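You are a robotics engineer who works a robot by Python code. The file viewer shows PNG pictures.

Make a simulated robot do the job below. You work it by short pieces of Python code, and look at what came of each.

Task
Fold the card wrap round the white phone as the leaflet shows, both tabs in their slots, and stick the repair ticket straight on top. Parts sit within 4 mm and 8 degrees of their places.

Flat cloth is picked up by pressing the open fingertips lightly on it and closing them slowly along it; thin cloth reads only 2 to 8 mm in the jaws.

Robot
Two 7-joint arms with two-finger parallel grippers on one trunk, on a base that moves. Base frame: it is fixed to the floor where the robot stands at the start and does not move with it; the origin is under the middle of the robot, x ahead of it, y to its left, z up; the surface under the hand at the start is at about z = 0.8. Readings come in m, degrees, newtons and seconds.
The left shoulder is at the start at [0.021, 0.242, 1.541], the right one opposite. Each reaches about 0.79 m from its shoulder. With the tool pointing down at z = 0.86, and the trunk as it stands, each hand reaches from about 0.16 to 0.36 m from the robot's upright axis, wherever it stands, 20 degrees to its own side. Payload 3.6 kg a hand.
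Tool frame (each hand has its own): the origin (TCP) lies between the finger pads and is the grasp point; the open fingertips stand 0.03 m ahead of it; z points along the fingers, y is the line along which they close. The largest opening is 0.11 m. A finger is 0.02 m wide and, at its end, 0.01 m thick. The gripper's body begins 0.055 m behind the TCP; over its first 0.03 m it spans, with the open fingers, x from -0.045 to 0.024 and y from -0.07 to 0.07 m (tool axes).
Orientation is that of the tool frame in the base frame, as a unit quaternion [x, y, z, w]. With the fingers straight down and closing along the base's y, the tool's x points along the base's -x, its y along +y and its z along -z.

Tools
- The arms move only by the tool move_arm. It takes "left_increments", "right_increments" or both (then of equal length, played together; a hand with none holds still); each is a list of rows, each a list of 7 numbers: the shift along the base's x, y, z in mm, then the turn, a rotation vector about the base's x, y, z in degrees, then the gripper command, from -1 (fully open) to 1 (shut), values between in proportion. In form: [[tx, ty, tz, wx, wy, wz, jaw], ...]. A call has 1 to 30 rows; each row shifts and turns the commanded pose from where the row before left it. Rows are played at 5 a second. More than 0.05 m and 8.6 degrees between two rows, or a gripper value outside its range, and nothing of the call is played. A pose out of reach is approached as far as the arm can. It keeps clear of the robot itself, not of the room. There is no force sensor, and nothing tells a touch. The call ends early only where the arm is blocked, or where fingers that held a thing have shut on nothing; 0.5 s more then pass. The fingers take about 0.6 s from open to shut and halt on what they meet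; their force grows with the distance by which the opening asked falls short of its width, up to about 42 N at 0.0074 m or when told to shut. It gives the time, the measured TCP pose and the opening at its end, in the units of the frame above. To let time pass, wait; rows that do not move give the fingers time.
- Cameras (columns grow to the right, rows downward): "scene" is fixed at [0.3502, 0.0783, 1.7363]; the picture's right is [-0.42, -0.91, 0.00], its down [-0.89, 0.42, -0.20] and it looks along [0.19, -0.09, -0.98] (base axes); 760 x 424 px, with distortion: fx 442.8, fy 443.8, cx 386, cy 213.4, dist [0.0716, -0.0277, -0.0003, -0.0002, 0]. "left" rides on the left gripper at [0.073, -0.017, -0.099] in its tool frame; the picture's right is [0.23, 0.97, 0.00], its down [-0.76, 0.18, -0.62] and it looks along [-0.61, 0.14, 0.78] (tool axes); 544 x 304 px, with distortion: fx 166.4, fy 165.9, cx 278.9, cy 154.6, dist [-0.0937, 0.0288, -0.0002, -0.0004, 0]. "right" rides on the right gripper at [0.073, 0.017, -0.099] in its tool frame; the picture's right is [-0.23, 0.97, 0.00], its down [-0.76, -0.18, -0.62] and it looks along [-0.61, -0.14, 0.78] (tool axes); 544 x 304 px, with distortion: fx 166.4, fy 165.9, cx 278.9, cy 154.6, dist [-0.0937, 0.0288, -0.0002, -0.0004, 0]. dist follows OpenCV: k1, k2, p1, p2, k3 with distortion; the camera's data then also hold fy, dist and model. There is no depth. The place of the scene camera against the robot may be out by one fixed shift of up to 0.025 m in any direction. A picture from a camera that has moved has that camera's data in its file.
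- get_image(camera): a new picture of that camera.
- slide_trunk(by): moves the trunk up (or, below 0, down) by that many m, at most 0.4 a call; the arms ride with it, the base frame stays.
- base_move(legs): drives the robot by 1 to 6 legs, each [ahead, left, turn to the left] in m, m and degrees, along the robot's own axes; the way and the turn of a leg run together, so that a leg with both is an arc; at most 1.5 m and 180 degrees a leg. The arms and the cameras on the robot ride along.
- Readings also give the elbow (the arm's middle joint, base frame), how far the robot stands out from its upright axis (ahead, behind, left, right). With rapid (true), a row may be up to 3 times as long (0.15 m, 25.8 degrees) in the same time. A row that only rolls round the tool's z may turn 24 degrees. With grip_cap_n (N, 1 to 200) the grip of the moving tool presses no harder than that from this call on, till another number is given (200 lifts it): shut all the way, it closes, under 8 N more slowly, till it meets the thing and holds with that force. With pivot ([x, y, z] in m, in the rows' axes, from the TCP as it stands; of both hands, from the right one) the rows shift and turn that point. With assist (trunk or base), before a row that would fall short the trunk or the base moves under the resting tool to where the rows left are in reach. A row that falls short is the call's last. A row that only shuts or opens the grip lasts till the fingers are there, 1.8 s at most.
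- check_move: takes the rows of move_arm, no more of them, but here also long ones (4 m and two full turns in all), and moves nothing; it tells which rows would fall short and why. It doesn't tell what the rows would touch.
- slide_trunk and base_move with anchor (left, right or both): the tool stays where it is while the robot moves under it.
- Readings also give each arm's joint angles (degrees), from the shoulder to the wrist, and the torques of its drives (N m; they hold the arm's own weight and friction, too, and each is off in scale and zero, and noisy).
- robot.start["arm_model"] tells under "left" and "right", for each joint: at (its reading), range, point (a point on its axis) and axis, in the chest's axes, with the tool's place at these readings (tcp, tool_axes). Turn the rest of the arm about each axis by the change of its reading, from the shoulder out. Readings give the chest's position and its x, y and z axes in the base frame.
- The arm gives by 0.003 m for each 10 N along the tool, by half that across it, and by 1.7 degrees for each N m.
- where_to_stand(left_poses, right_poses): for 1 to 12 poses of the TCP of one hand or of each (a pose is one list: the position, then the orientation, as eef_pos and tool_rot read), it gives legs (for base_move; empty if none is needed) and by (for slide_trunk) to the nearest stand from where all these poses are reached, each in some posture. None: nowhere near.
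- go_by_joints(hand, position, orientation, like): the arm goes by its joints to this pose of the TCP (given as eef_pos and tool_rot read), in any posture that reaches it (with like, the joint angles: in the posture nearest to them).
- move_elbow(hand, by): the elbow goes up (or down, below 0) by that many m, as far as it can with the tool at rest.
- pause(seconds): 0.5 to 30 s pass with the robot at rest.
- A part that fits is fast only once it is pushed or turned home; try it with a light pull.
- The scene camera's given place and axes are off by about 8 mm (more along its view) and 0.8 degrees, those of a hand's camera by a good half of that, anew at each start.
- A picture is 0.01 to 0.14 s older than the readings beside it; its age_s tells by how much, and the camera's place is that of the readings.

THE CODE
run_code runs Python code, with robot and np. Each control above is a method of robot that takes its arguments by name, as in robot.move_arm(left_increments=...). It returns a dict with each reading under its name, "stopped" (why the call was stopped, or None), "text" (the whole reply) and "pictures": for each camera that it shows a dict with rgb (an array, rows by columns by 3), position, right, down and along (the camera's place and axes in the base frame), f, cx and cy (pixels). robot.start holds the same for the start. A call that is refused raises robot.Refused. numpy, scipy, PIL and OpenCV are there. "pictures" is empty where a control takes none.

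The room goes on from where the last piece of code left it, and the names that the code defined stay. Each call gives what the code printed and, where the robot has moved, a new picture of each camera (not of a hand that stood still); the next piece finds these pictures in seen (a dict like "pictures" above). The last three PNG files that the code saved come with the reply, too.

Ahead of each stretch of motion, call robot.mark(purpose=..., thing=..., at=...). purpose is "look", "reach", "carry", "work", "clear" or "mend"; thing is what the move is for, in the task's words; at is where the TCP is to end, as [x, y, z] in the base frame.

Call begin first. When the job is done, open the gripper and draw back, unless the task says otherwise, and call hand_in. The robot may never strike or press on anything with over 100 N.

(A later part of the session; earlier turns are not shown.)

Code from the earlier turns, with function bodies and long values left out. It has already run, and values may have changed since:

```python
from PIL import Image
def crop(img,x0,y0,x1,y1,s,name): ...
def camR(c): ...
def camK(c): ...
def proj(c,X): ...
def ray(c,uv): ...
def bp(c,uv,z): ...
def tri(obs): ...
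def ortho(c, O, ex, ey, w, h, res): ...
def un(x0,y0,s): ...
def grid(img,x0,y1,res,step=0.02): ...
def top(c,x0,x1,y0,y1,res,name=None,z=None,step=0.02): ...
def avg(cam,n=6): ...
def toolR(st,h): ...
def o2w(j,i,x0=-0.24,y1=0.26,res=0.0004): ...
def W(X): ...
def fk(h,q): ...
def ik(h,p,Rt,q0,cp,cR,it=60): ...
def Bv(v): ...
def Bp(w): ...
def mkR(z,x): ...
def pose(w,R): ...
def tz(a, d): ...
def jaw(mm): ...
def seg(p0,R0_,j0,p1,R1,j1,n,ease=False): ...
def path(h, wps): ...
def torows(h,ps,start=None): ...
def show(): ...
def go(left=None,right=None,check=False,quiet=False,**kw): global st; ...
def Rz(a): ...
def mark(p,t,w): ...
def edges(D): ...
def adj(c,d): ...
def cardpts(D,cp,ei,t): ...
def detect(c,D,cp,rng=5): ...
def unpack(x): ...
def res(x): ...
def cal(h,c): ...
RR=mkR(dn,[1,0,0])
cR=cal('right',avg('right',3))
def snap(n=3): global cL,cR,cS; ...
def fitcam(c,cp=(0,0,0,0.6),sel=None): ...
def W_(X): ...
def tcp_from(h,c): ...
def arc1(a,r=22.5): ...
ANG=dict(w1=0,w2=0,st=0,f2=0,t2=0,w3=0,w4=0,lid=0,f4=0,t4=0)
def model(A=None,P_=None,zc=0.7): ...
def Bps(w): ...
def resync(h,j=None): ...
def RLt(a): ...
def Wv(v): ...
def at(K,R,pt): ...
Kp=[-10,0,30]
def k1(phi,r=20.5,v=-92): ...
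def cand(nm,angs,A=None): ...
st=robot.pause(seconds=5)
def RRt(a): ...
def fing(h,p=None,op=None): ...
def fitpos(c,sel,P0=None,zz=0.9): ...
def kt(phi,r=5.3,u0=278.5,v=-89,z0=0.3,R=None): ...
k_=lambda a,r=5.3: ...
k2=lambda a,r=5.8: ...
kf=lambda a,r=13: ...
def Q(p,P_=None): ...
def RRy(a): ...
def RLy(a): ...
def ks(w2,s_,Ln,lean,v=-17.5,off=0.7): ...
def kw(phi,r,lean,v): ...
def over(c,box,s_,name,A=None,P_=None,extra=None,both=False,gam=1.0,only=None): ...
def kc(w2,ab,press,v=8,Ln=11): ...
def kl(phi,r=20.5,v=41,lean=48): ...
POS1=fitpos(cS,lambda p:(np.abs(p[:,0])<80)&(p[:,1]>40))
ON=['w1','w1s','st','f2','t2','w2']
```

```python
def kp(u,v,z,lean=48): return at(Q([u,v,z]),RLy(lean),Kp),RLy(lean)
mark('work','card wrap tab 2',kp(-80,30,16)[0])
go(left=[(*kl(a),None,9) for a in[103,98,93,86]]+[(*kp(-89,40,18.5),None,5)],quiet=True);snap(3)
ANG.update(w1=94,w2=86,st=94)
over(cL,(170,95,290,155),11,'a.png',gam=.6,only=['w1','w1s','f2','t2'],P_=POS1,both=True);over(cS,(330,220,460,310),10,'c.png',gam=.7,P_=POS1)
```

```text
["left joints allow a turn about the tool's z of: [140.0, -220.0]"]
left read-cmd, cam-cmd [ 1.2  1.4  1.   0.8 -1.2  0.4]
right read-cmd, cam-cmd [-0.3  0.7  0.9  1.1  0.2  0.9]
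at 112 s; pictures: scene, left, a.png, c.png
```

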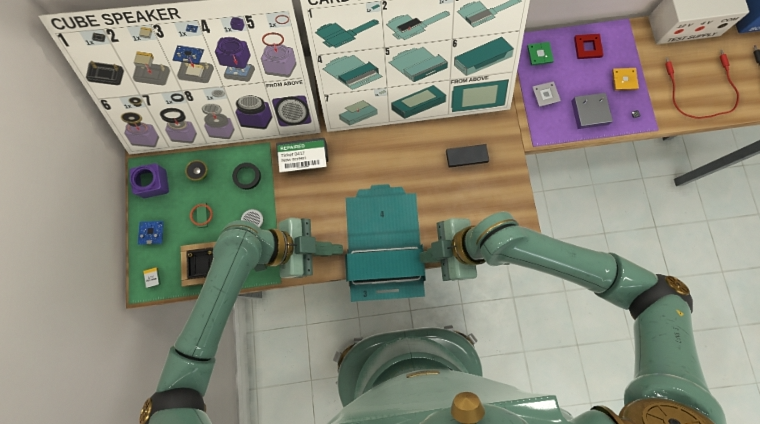

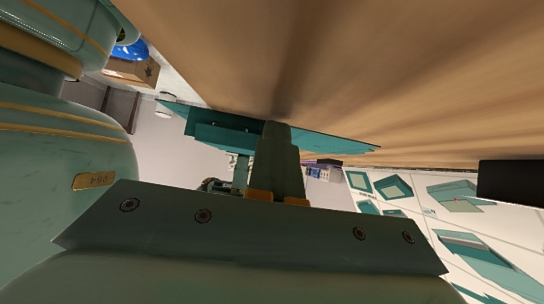

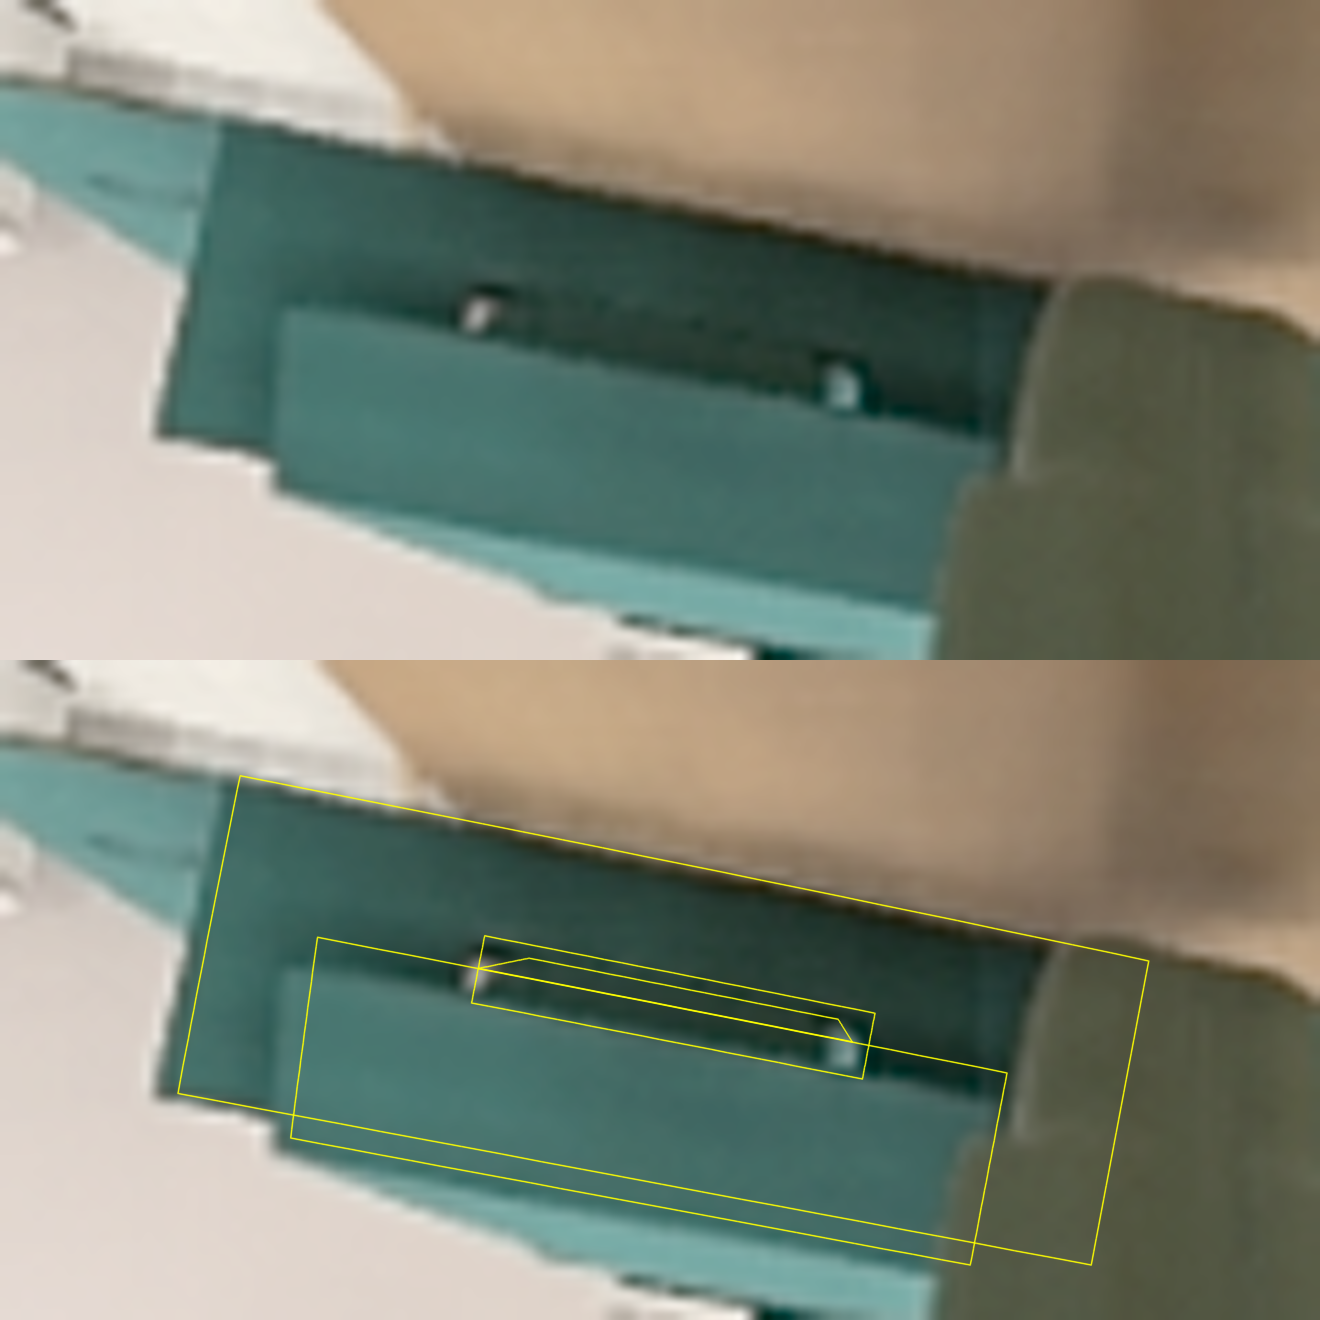

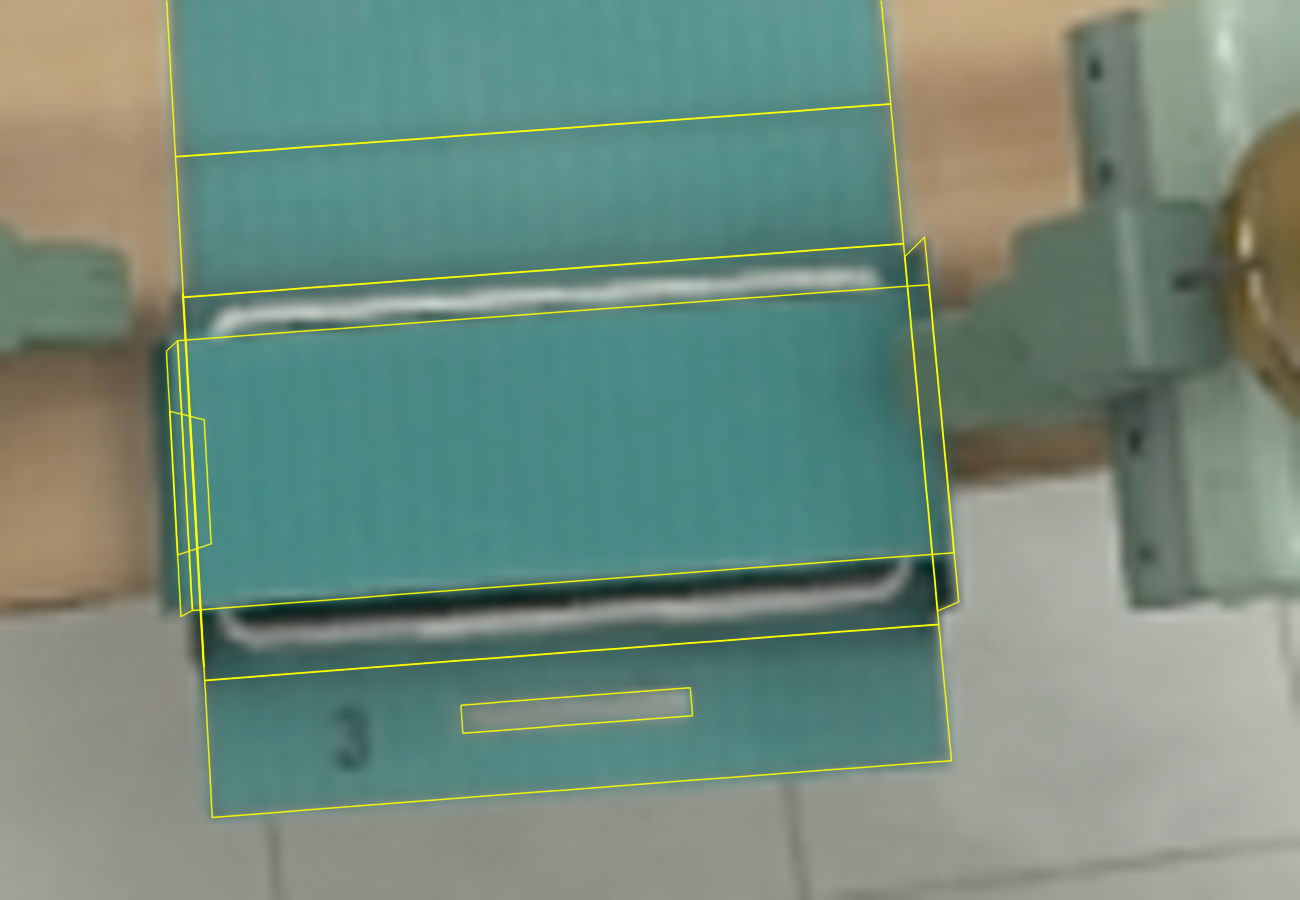

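```python
go(left=[(*kp(-90,32,16),None,9),(*kp(-86,31,15.5),None,5),(*kp(-82.5,31,15),None,5),(*kp(-79.8,31,15),None,1.5)],right=[(*kc(87.5,150,0.9),None,5),(*kc(89,150,0.9),None,5)],quiet=True);snap(3)
ANG.update(w1=92,w2=90,st=90,f2=90)
over(cL,(170,95,290,155),11,'a.png',gam=.6,only=['w1','w1s','f2','t2'],P_=POS1,both=True);over(cS,(330,220,460,310),10,'c.png',gam=.7,P_=POS1)
```

```text
["left joints allow a turn about the tool's z of: [140.0, -220.0]", "right joints allow a turn about the tool's z of: [170.0, -180.0]"]
left read-cmd, cam-cmd [-1.7  1.6  0.9 -2.   0.   1.5]
right read-cmd, cam-cmd [0.7 1.1 0.9 2.4 0.2 0.4]
at 114 s; pictures: scene, left, a.png, c.png
```

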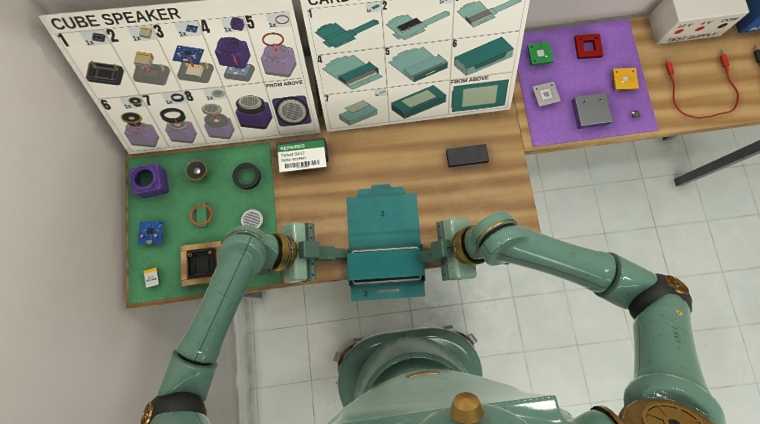

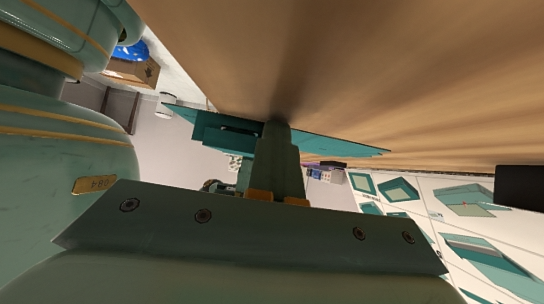

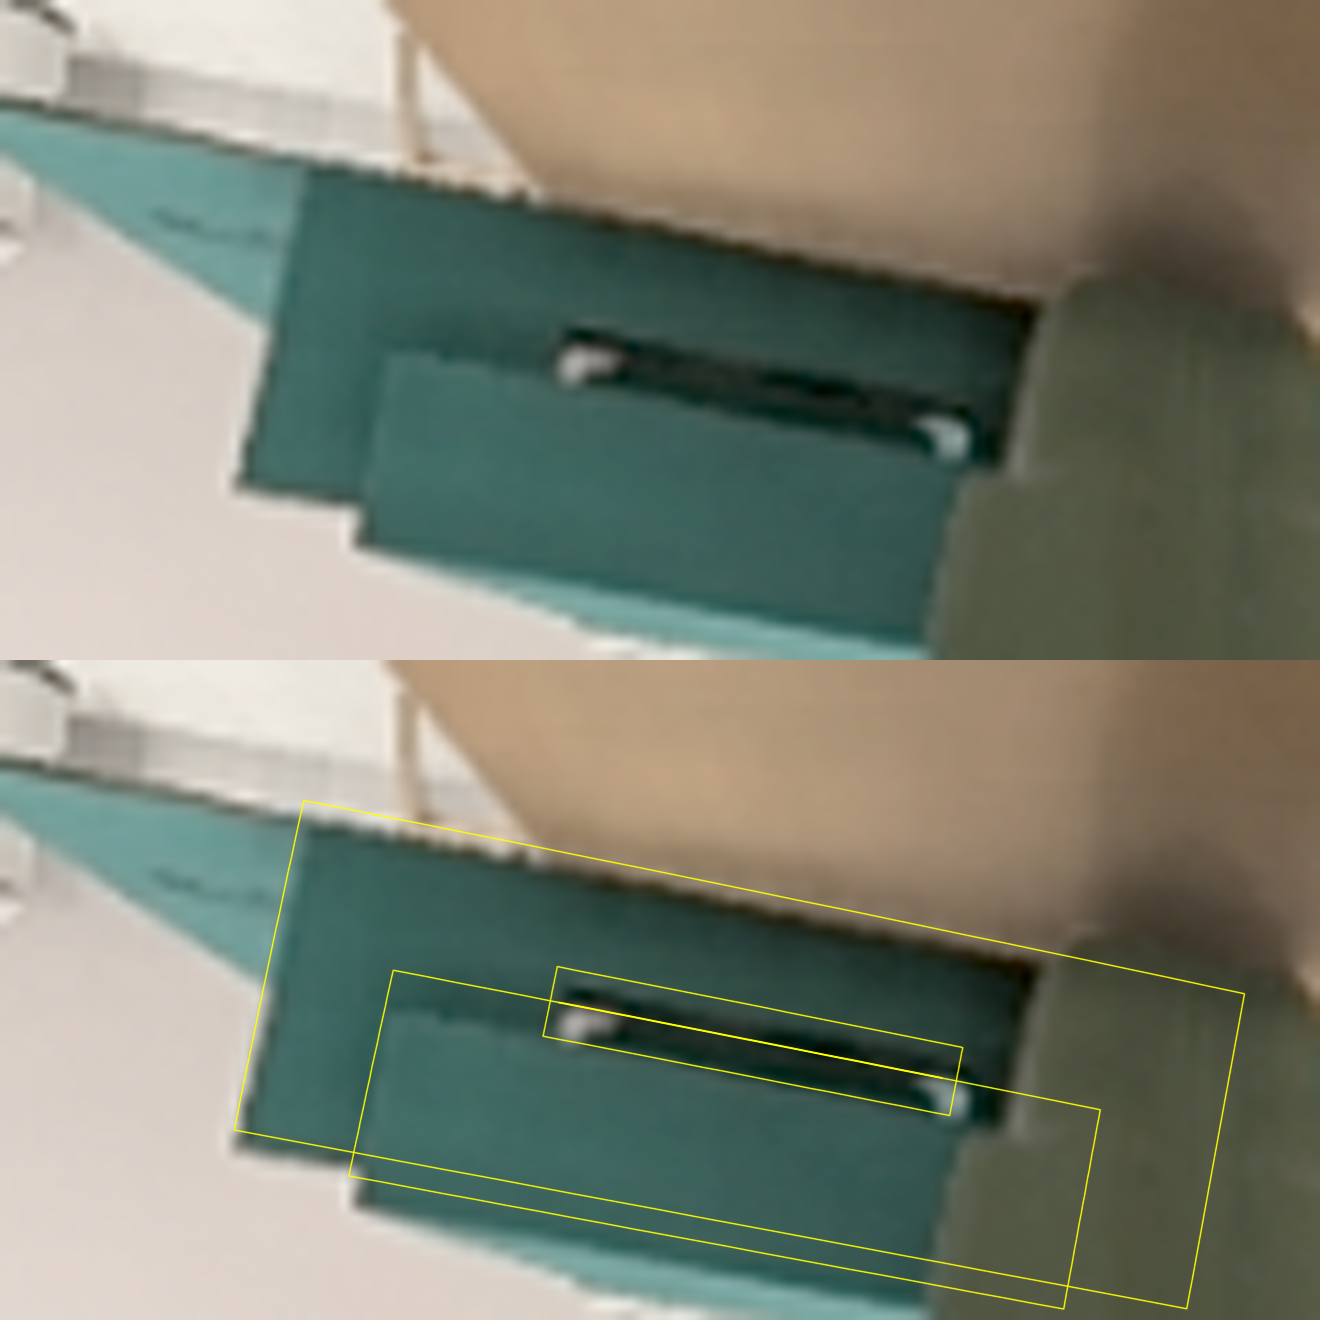

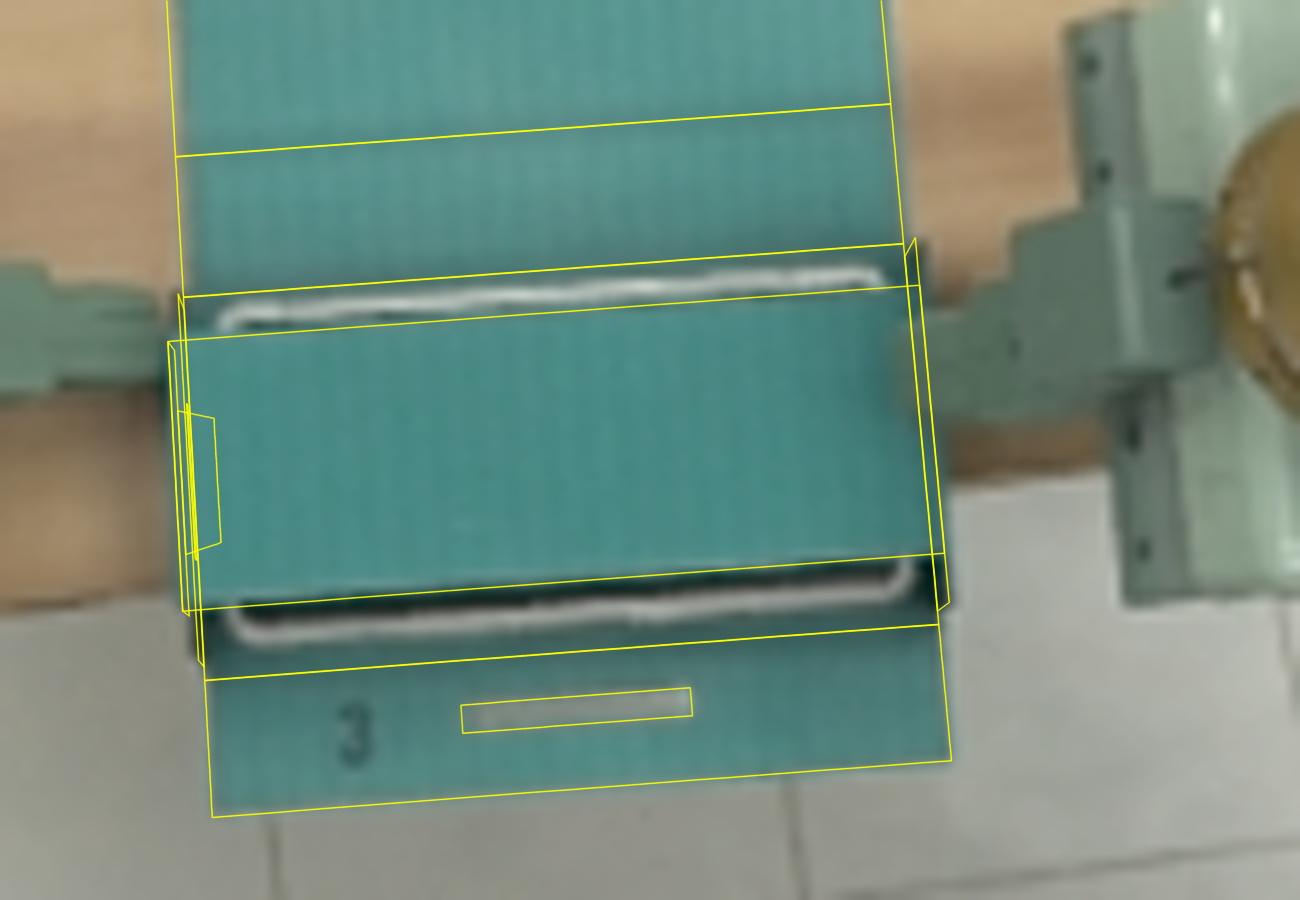

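```python
show()
mark('clear','card wrap tab 2',kp(-92,38,18)[0])
go(left=[(*kp(-84,31,15),None,3),(*kp(-92,40,18),None,7)]);snap(3)
POS1=fitpos(cS,lambda p:(np.abs(p[:,0])<80)&(p[:,1]>40))
ANG.update(w1=90,w2=90,st=90,f2=90)
over(cL,(170,95,290,155),11,'a.png',gam=.6,only=['w1','w1s','f2','t2'],P_=POS1,both=True);over(cS,(330,230,460,300),9,'c.png',gam=.7,P_=POS1,both=True)
```

```text
left at [-108.9  -19.6   28.5] cmd [-107.2  -21.2   27.6] rot err [-0.3 -0.   0.2] grip 0.0 q [19.3, 36.9, -26.5, 105.0, 107.5, -89.1, -39.3] tq [8.52, 2.79, 2.9, 6.18, 0.97, 1.0, 0.13] elbow [-382. -269.  146.]
right at [ 92.1 -54.3  55.4] cmd [ 91.4 -55.3  54.5] rot err [0.1 0.  0. ] grip 0.0001 q [41.2, 35.7, -59.3, 120.3, 84.0, -88.7, 5.5] tq [10.81, -0.61, 5.05, 5.7, 0.32, 0.71, 0.04] elbow [ 443. -194.  176.]
t 113.5 chest [0.121, 0.1036, 1.1938] out [0.465, 0.301, 0.496, 0.476]
["left joints allow a turn about the tool's z of: [140.0, -220.0]"]
left at [-117.2  -12.3   29.9] cmd [-118.9  -11.5   30.6] rot err [-0.2 -0.1  0.2] grip 0.0 q [20.7, 37.6, -26.1, 103.2, 109.7, -90.0, -40.4] tq [9.0, 5.86, 4.5, 5.45, 0.57, 0.64, 0.1] elbow [-385. -266.  149.]
right at [ 91.4 -54.3  54.3] cmd [ 91.4 -55.3  54.5] rot err [0.  0.2 0.2] grip 0.0001 q [41.2, 35.6, -59.3, 120.3, 83.9, -88.6, 5.4] tq [9.48, 0.43, 5.13, 5.44, 0.31, 0.5, 0.0] elbow [ 441. -194.  176.]
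t 114.9 chest [0.121, 0.1033, 1.1938] out [0.474, 0.301, 0.499, 0.476]
left read-cmd, cam-cmd [ 1.8 -0.8 -0.7 -0.4 -1.7  1.5]
right read-cmd, cam-cmd [-0.1  1.1 -0.2  0.6  0.6  0.7]
pos [  0.0034 -58.1093  -3.2331   0.9   ] 76 0.0966071668640274
at 115 s; pictures: scene, left, a.png, c.png
```

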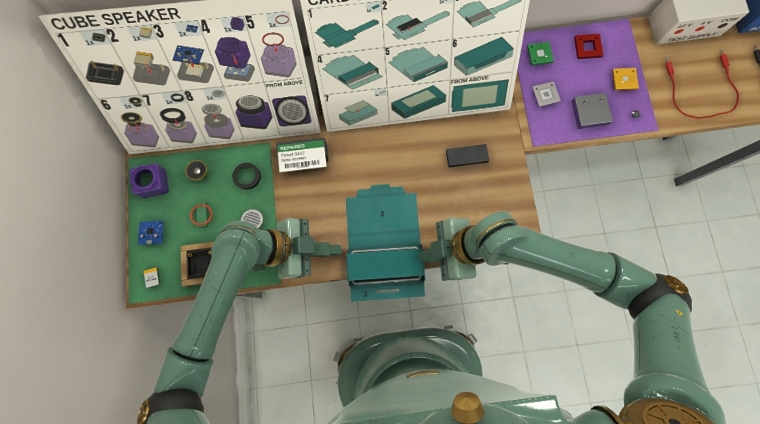

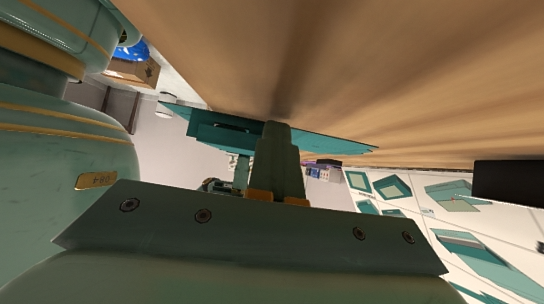

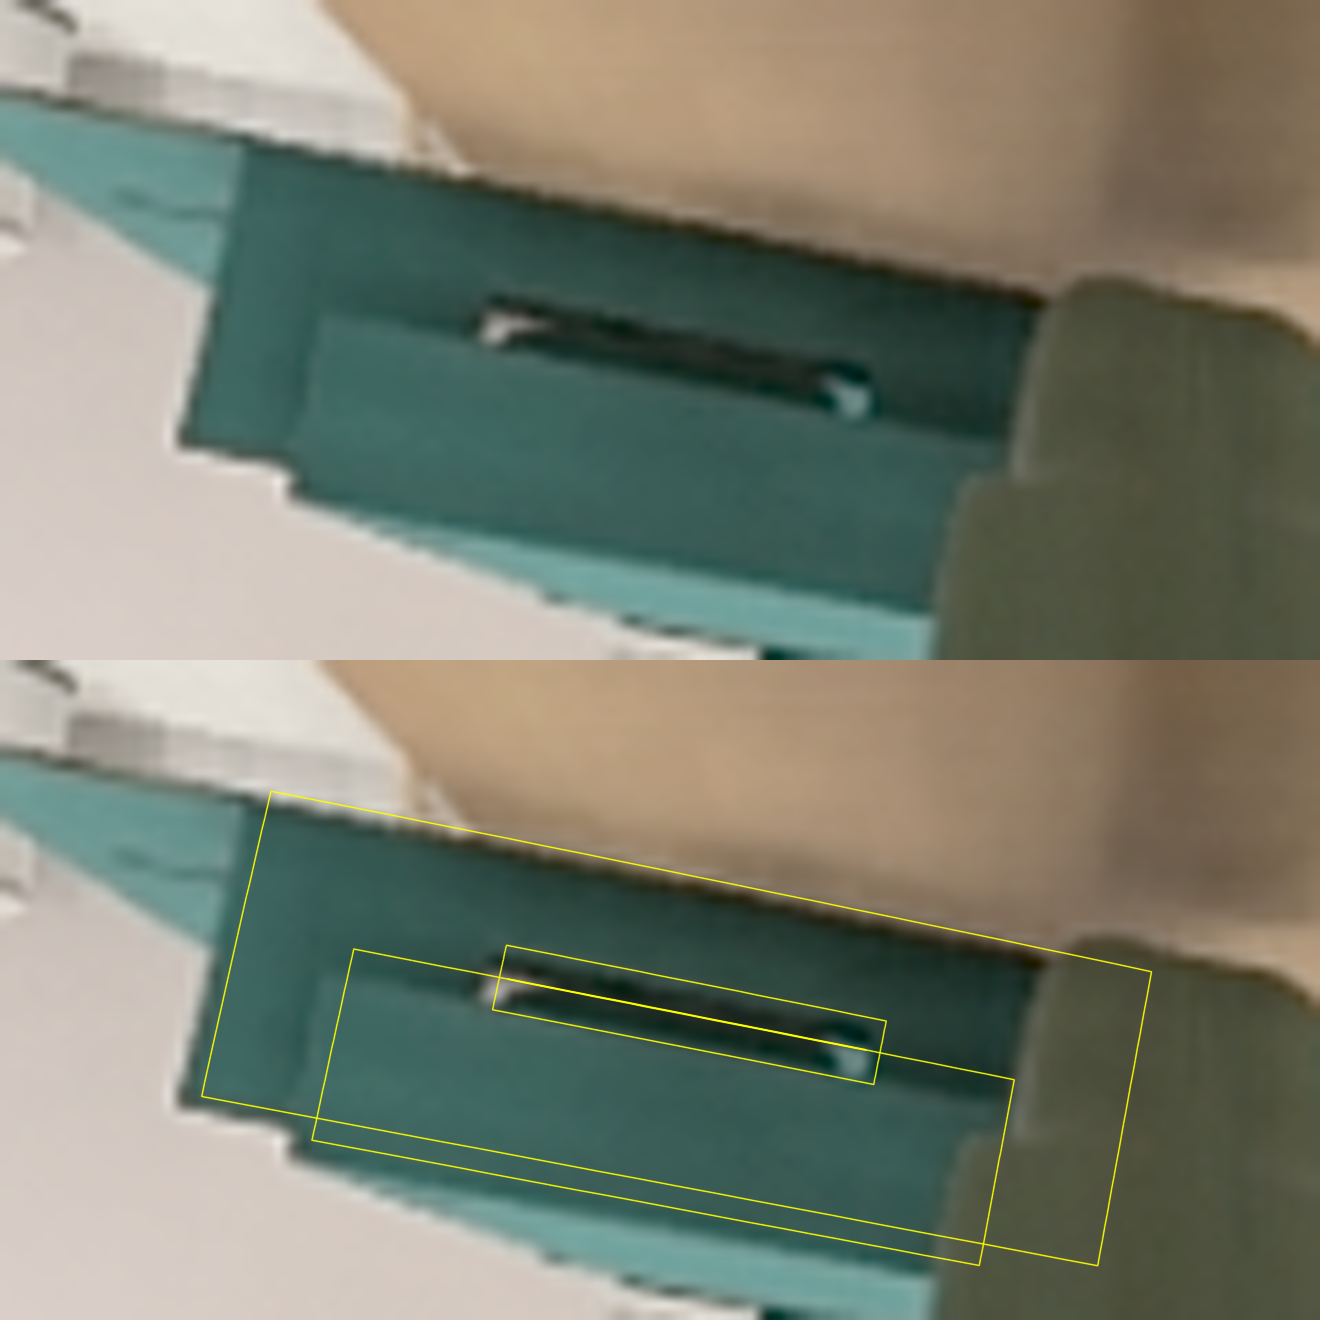

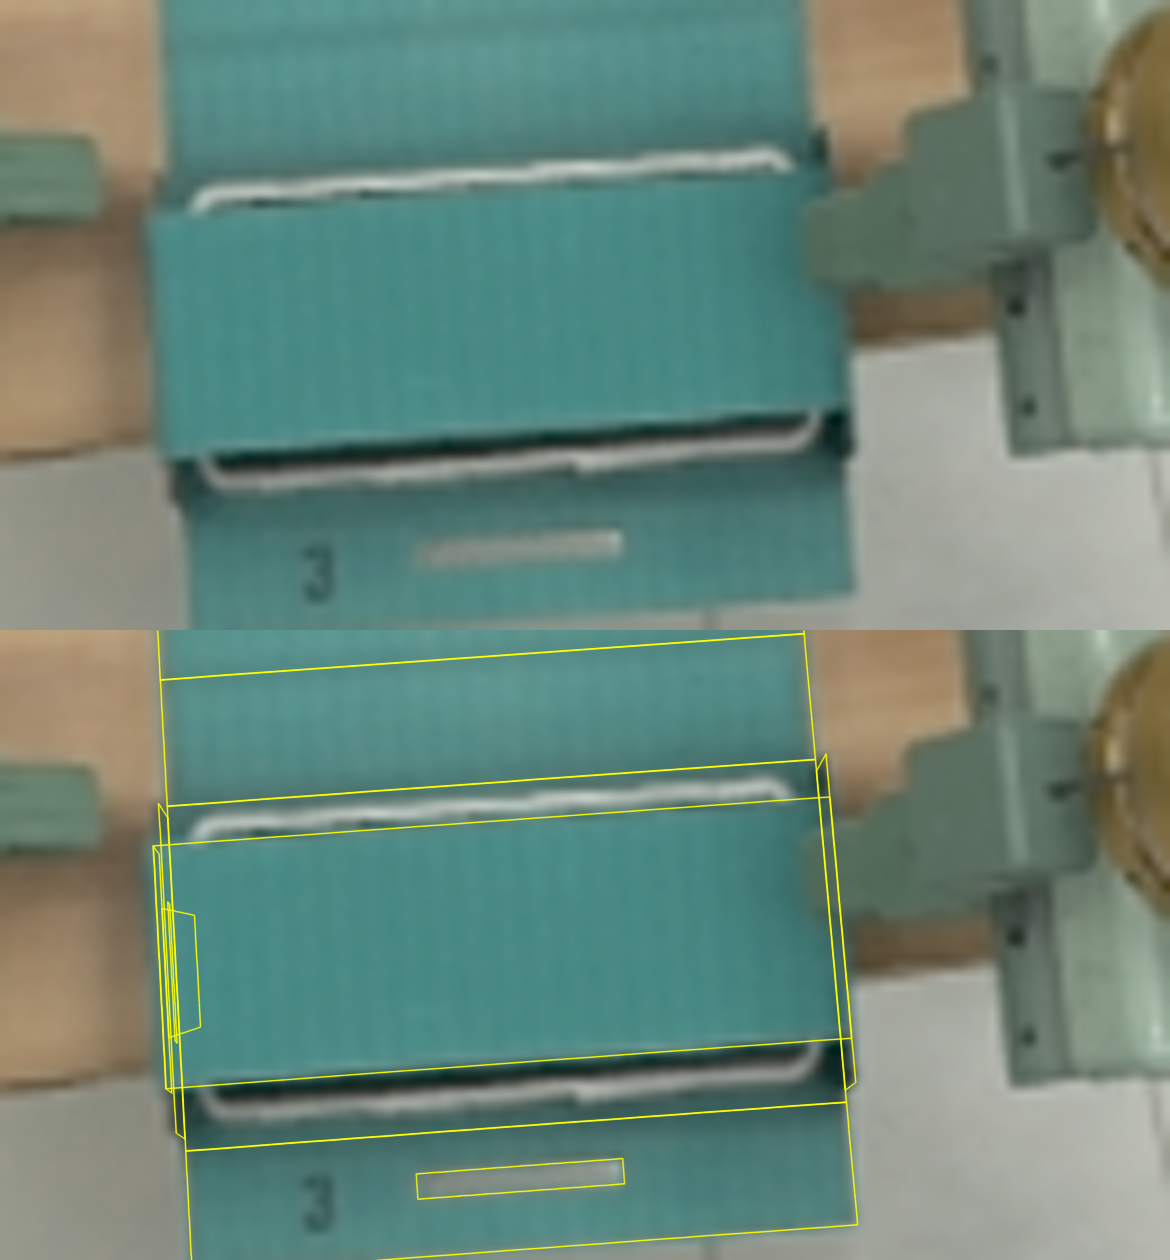

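```python
POS=POS1
mark('reach','card wrap',Q([0,0,51]))
p_,R_=kc(89,150,0.9)
mv=dict(right=[(p_+[5,0,6],None,None,4),(p_+[0,0,25],RRy(23),76,20),(Q([15,0,82]),RRy(2),76,25),(Q([0,0,68]),RRy(0),76,12)],
        left=[(*kp(-125,20,25,45),None,10)])
go(**mv,check=True);go(**mv);snap(3)
POS=fitpos(cS,lambda p:(np.abs(p[:,0])<80)&(p[:,1]>40))
def topw(c,x0,x1,y0,y1,res,name=None,z=1.4,step=0.01,P_=None,gam=1):
    P_=P_ or POS;R=Rz(P_[2])
    im=ortho(c,Bp(Q([x0,y1,z],P_)),Bv(R[:,0]),-Bv(R[:,1]),(x1-x0)/1000,(y1-y0)/1000,res/1000)
    im=grid((255*(im/255.)**gam).astype(np.uint8),x0/1000,y1/1000,res/1000,step)
    if name:Image.fromarray(im).save(name)
    return im
over(cL,(170,85,350,185),7,'a.png',gam=.6,only=['w1','w1s','f2','t2','base']);topw(cS,-100,100,-75,60,0.15,'c.png',z=10.4);topw(cR,-100,100,-75,60,0.15,'b.png',z=10.4);
```

```text
10 every row is in reach
["left joints allow a turn about the tool's z of: [140.0, -220.0]", "right joints allow a turn about the tool's z of: [130.0, -230.0]"]
left at [-151.6  -29.2   40.3] cmd [-151.9  -29.5   39.1] rot err [0.2 0.  0.1] grip 0.0 q [16.9, 43.2, -22.8, 108.3, 111.1, -91.2, -39.4] tq [7.82, 6.87, 4.76, 4.72, 0.57, 0.65, 0.02] elbow [-408. -282.  162.]
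right at [ -0.3 -58.2  67.4] cmd [  0.  -58.1  68. ] rot err [-0.1 -0.1  0.1] grip 0.0762 q [66.5, 6.4, -83.1, 101.1, 101.7, -121.9, 45.2] tq [12.56, -3.21, 6.74, 4.54, 0.03, 0.09, 0.0] elbow [288. -84. 231.]
t 117.3 chest [0.1198, 0.1044, 1.195] out [0.455, 0.301, 0.526, 0.309]
left read-cmd, cam-cmd [ 0.3  0.3  1.2  0.  -1.   1.4]
right read-cmd, cam-cmd [-0.3 -0.1 -0.6 -1.8 -0.3 -0.8]
pos [ -0.0822 -58.0977  -3.2672   0.9   ] 67 0.10128738475126553
at 117 s; pictures: scene, right, left, a.png, c.png, b.png
```

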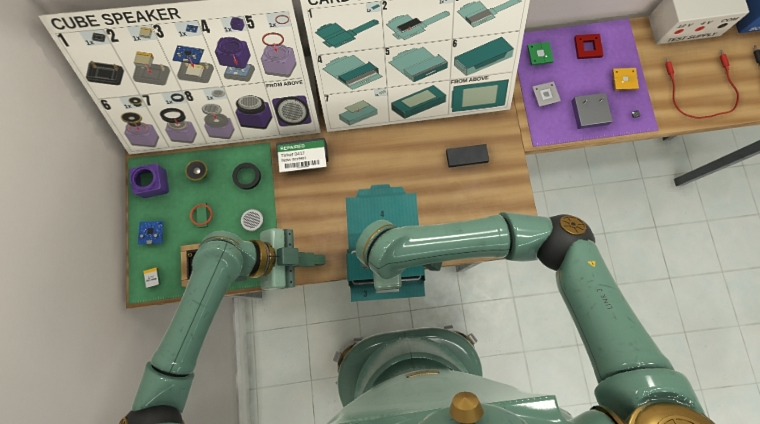

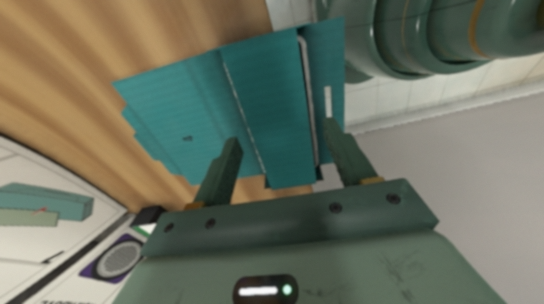

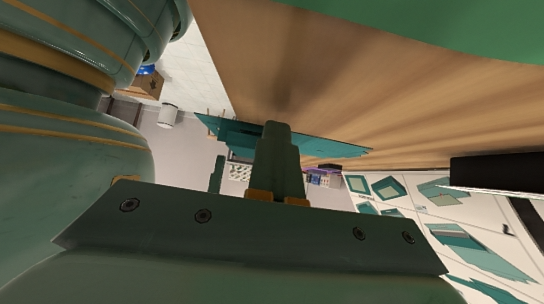

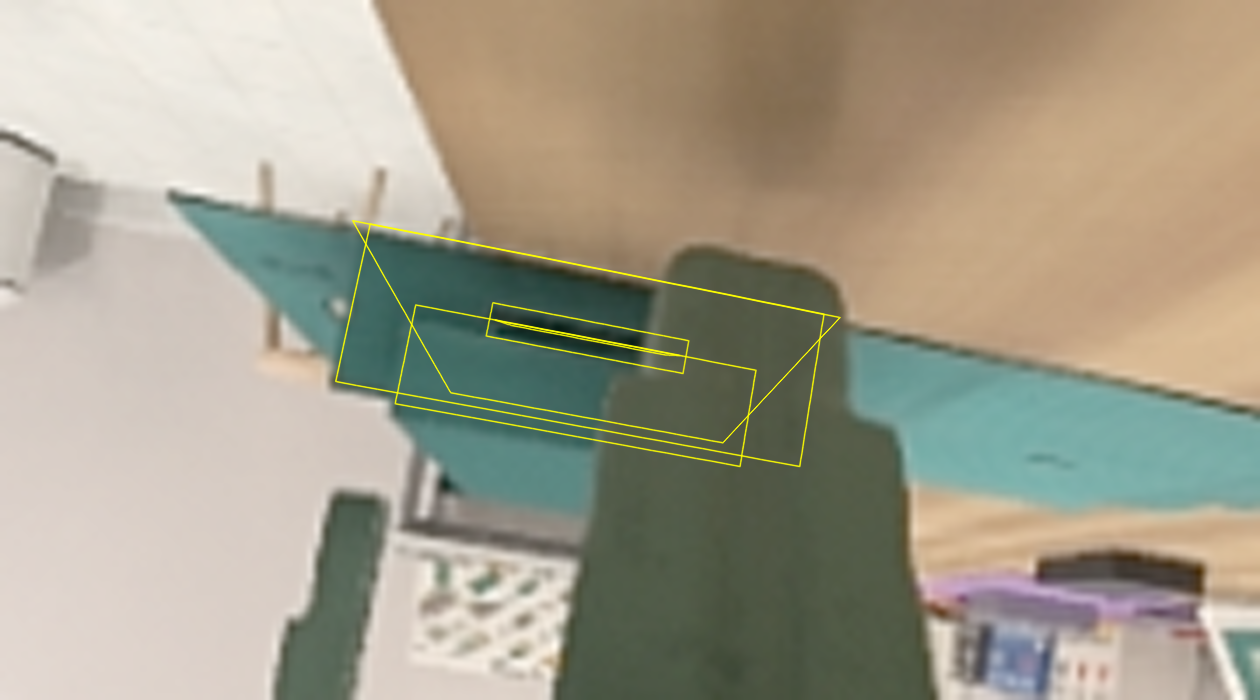

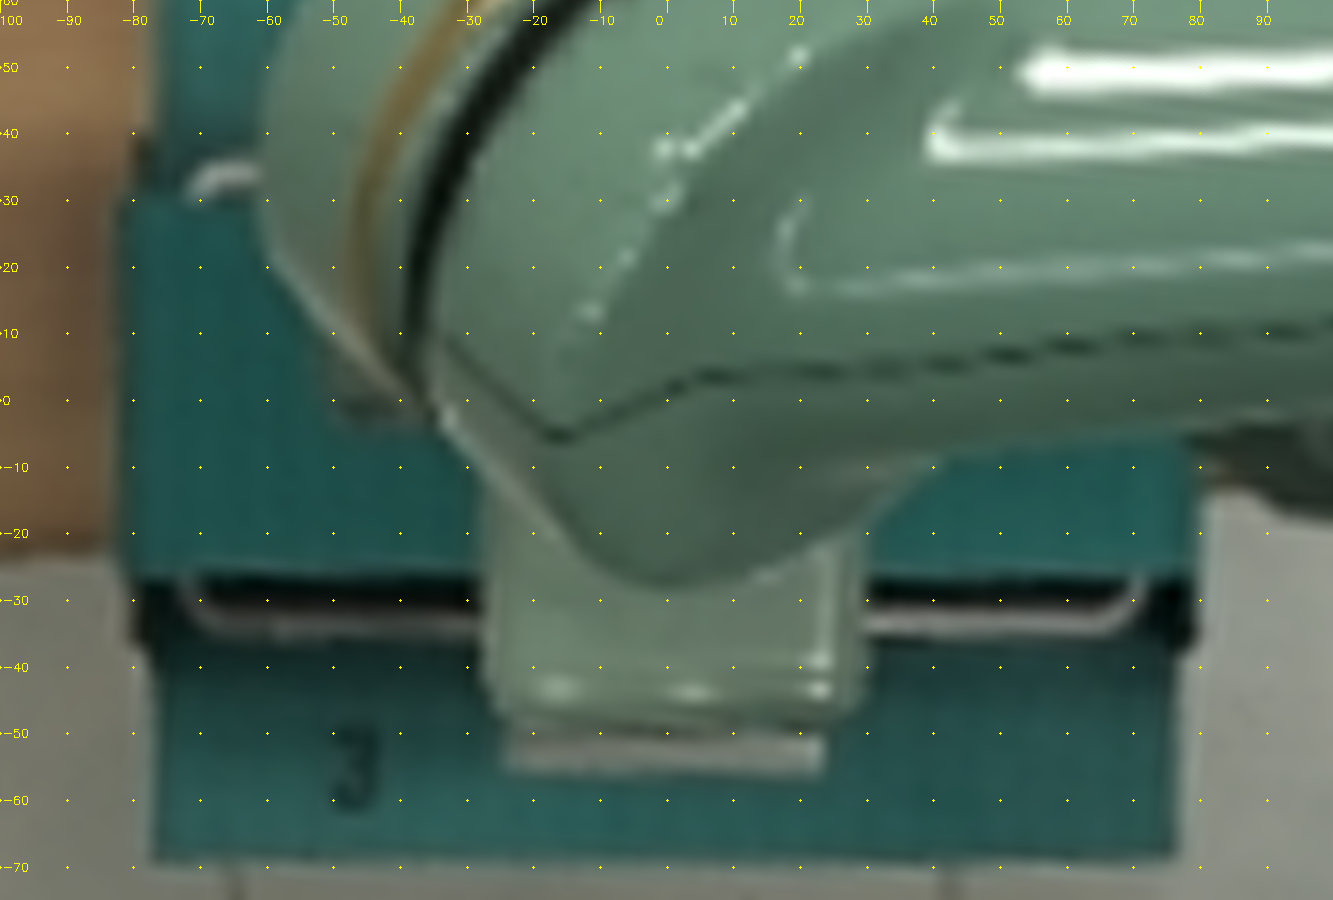

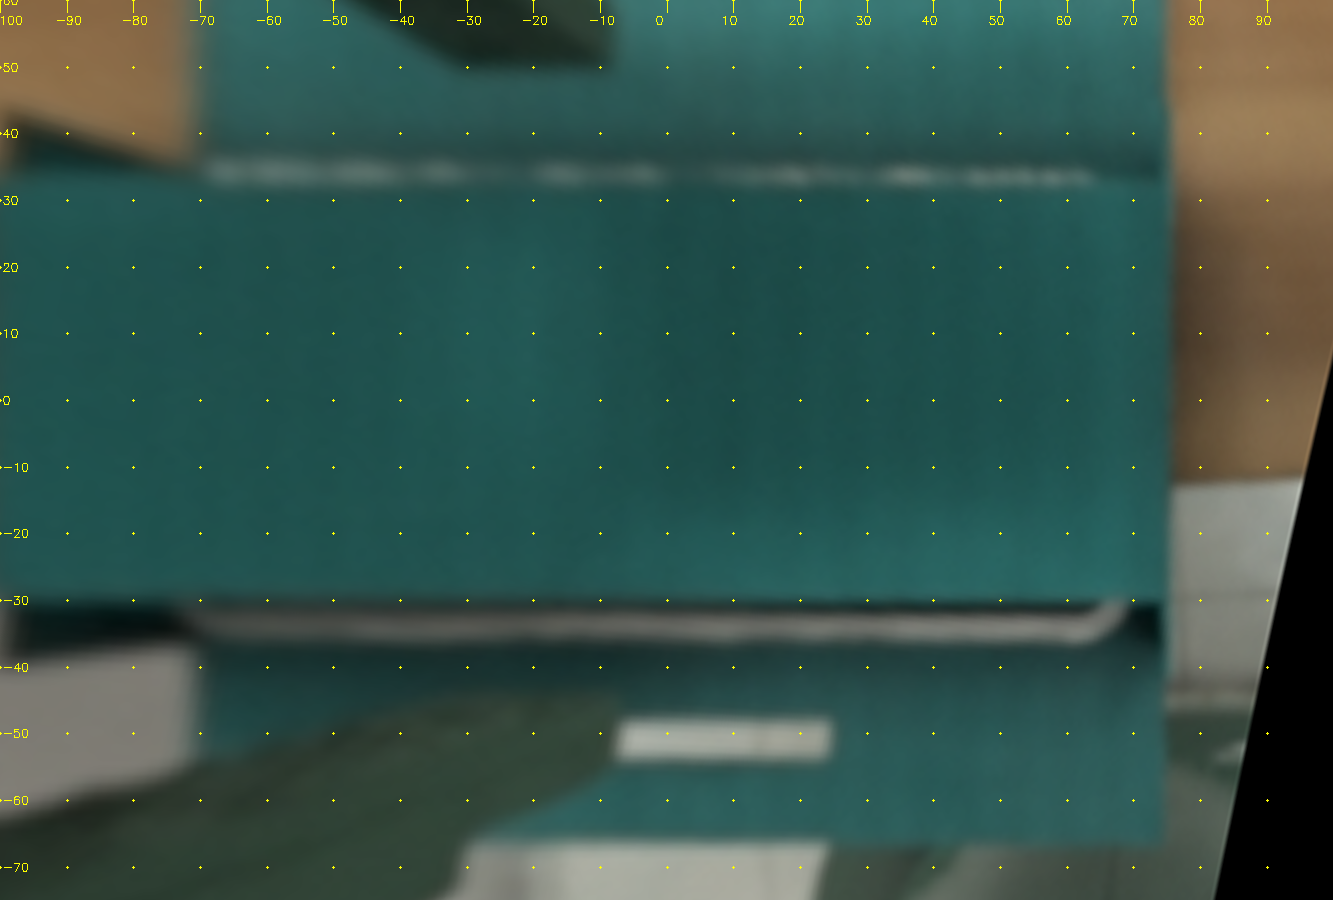

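```python
go(right=[(Q([0,0,51]),None,None,9),(None,None,0,5)],grip_cap_n=12)
P1=[40,-45,-100]
if st['right_grip_width']>0.05:
    mark('carry','card wrap',[40,-45,51])
    ts=np.linspace(0,1,19)[1:];ts=0.4*ts+0.6*(3*ts**2-2*ts**3)
    mv=dict(right=[([POS[0]+(P1[0]-POS[0])*t,POS[1]+(P1[1]-POS[1])*min(1,2*t),50.7],Rz(POS[2]+(P1[2]-POS[2])*t)@RR,None,10) for t in ts])
    go(**mv,check=True);go(**mv);snap(2)
    POS=fitpos(cS,lambda p:(np.abs(p[:,0])<80)&(np.abs(p[:,1])>42),P0=P1)
    over(cS,(330,200,530,320),7,'c.png',gam=.7);topw(cR,-100,100,-75,60,0.15,'b.png',z=10.4)
```

```text
["right joints allow a turn about the tool's z of: [130.0, -220.0]"]
left at [-151.6  -29.2   40.2] cmd [-151.9  -29.5   39.1] rot err [0.2 0.  0.1] grip 0.0 q [16.9, 43.2, -22.8, 108.3, 111.1, -91.2, -39.4] tq [8.01, 6.63, 4.76, 4.74, 0.53, 0.63, 0.05] elbow [-408. -282.  162.]
right at [ -0.2 -57.9  51.4] cmd [ -0.1 -58.1  51. ] rot err [ 0.  -0.2  0.3] grip 0.0552 q [64.4, 6.6, -83.5, 99.8, 98.2, -120.2, 42.8] tq [12.77, -3.34, 6.33, 4.71, -0.01, 0.01, 0.01] elbow [285. -87. 221.]
t 119.8 chest [0.1197, 0.1043, 1.195] out [0.455, 0.301, 0.525, 0.309]
18 every row is in reach
["right joints allow a turn about the tool's z of: [40.0, -310.0]"]
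left at [-151.4  -29.2   40.3] cmd [-151.9  -29.5   39.1] rot err [0.2 0.  0.1] grip 0.0 q [16.9, 43.2, -22.8, 108.2, 111.0, -91.2, -39.4] tq [7.96, 6.85, 4.77, 4.66, 0.48, 0.6, 0.06] elbow [-411. -281.  166.]
right at [ 40.8 -45.3  49.2] cmd [ 40.  -45.   50.7] rot err [0.2 0.1 0.2] grip 0.0552 q [68.4, 14.0, -86.5, 104.0, 98.2, -113.6, 135.2] tq [13.51, -3.8, 6.52, 3.89, 0.18, 0.14, 0.06] elbow [330. -82. 240.]
t 123.8 chest [0.1195, 0.1041, 1.1952] out [0.455, 0.301, 0.525, 0.34]
left read-cmd, cam-cmd [ 0.5  0.3  1.2  0.4 -1.   1.5]
right read-cmd, cam-cmd [ 0.8 -0.3 -1.5 -0.  -1.1 -0.1]
pos [ 40.7075 -43.7614 -99.5633   0.9   ] 20 0.08341513270939852
at 124 s; pictures: scene, right, c.png, b.png
```

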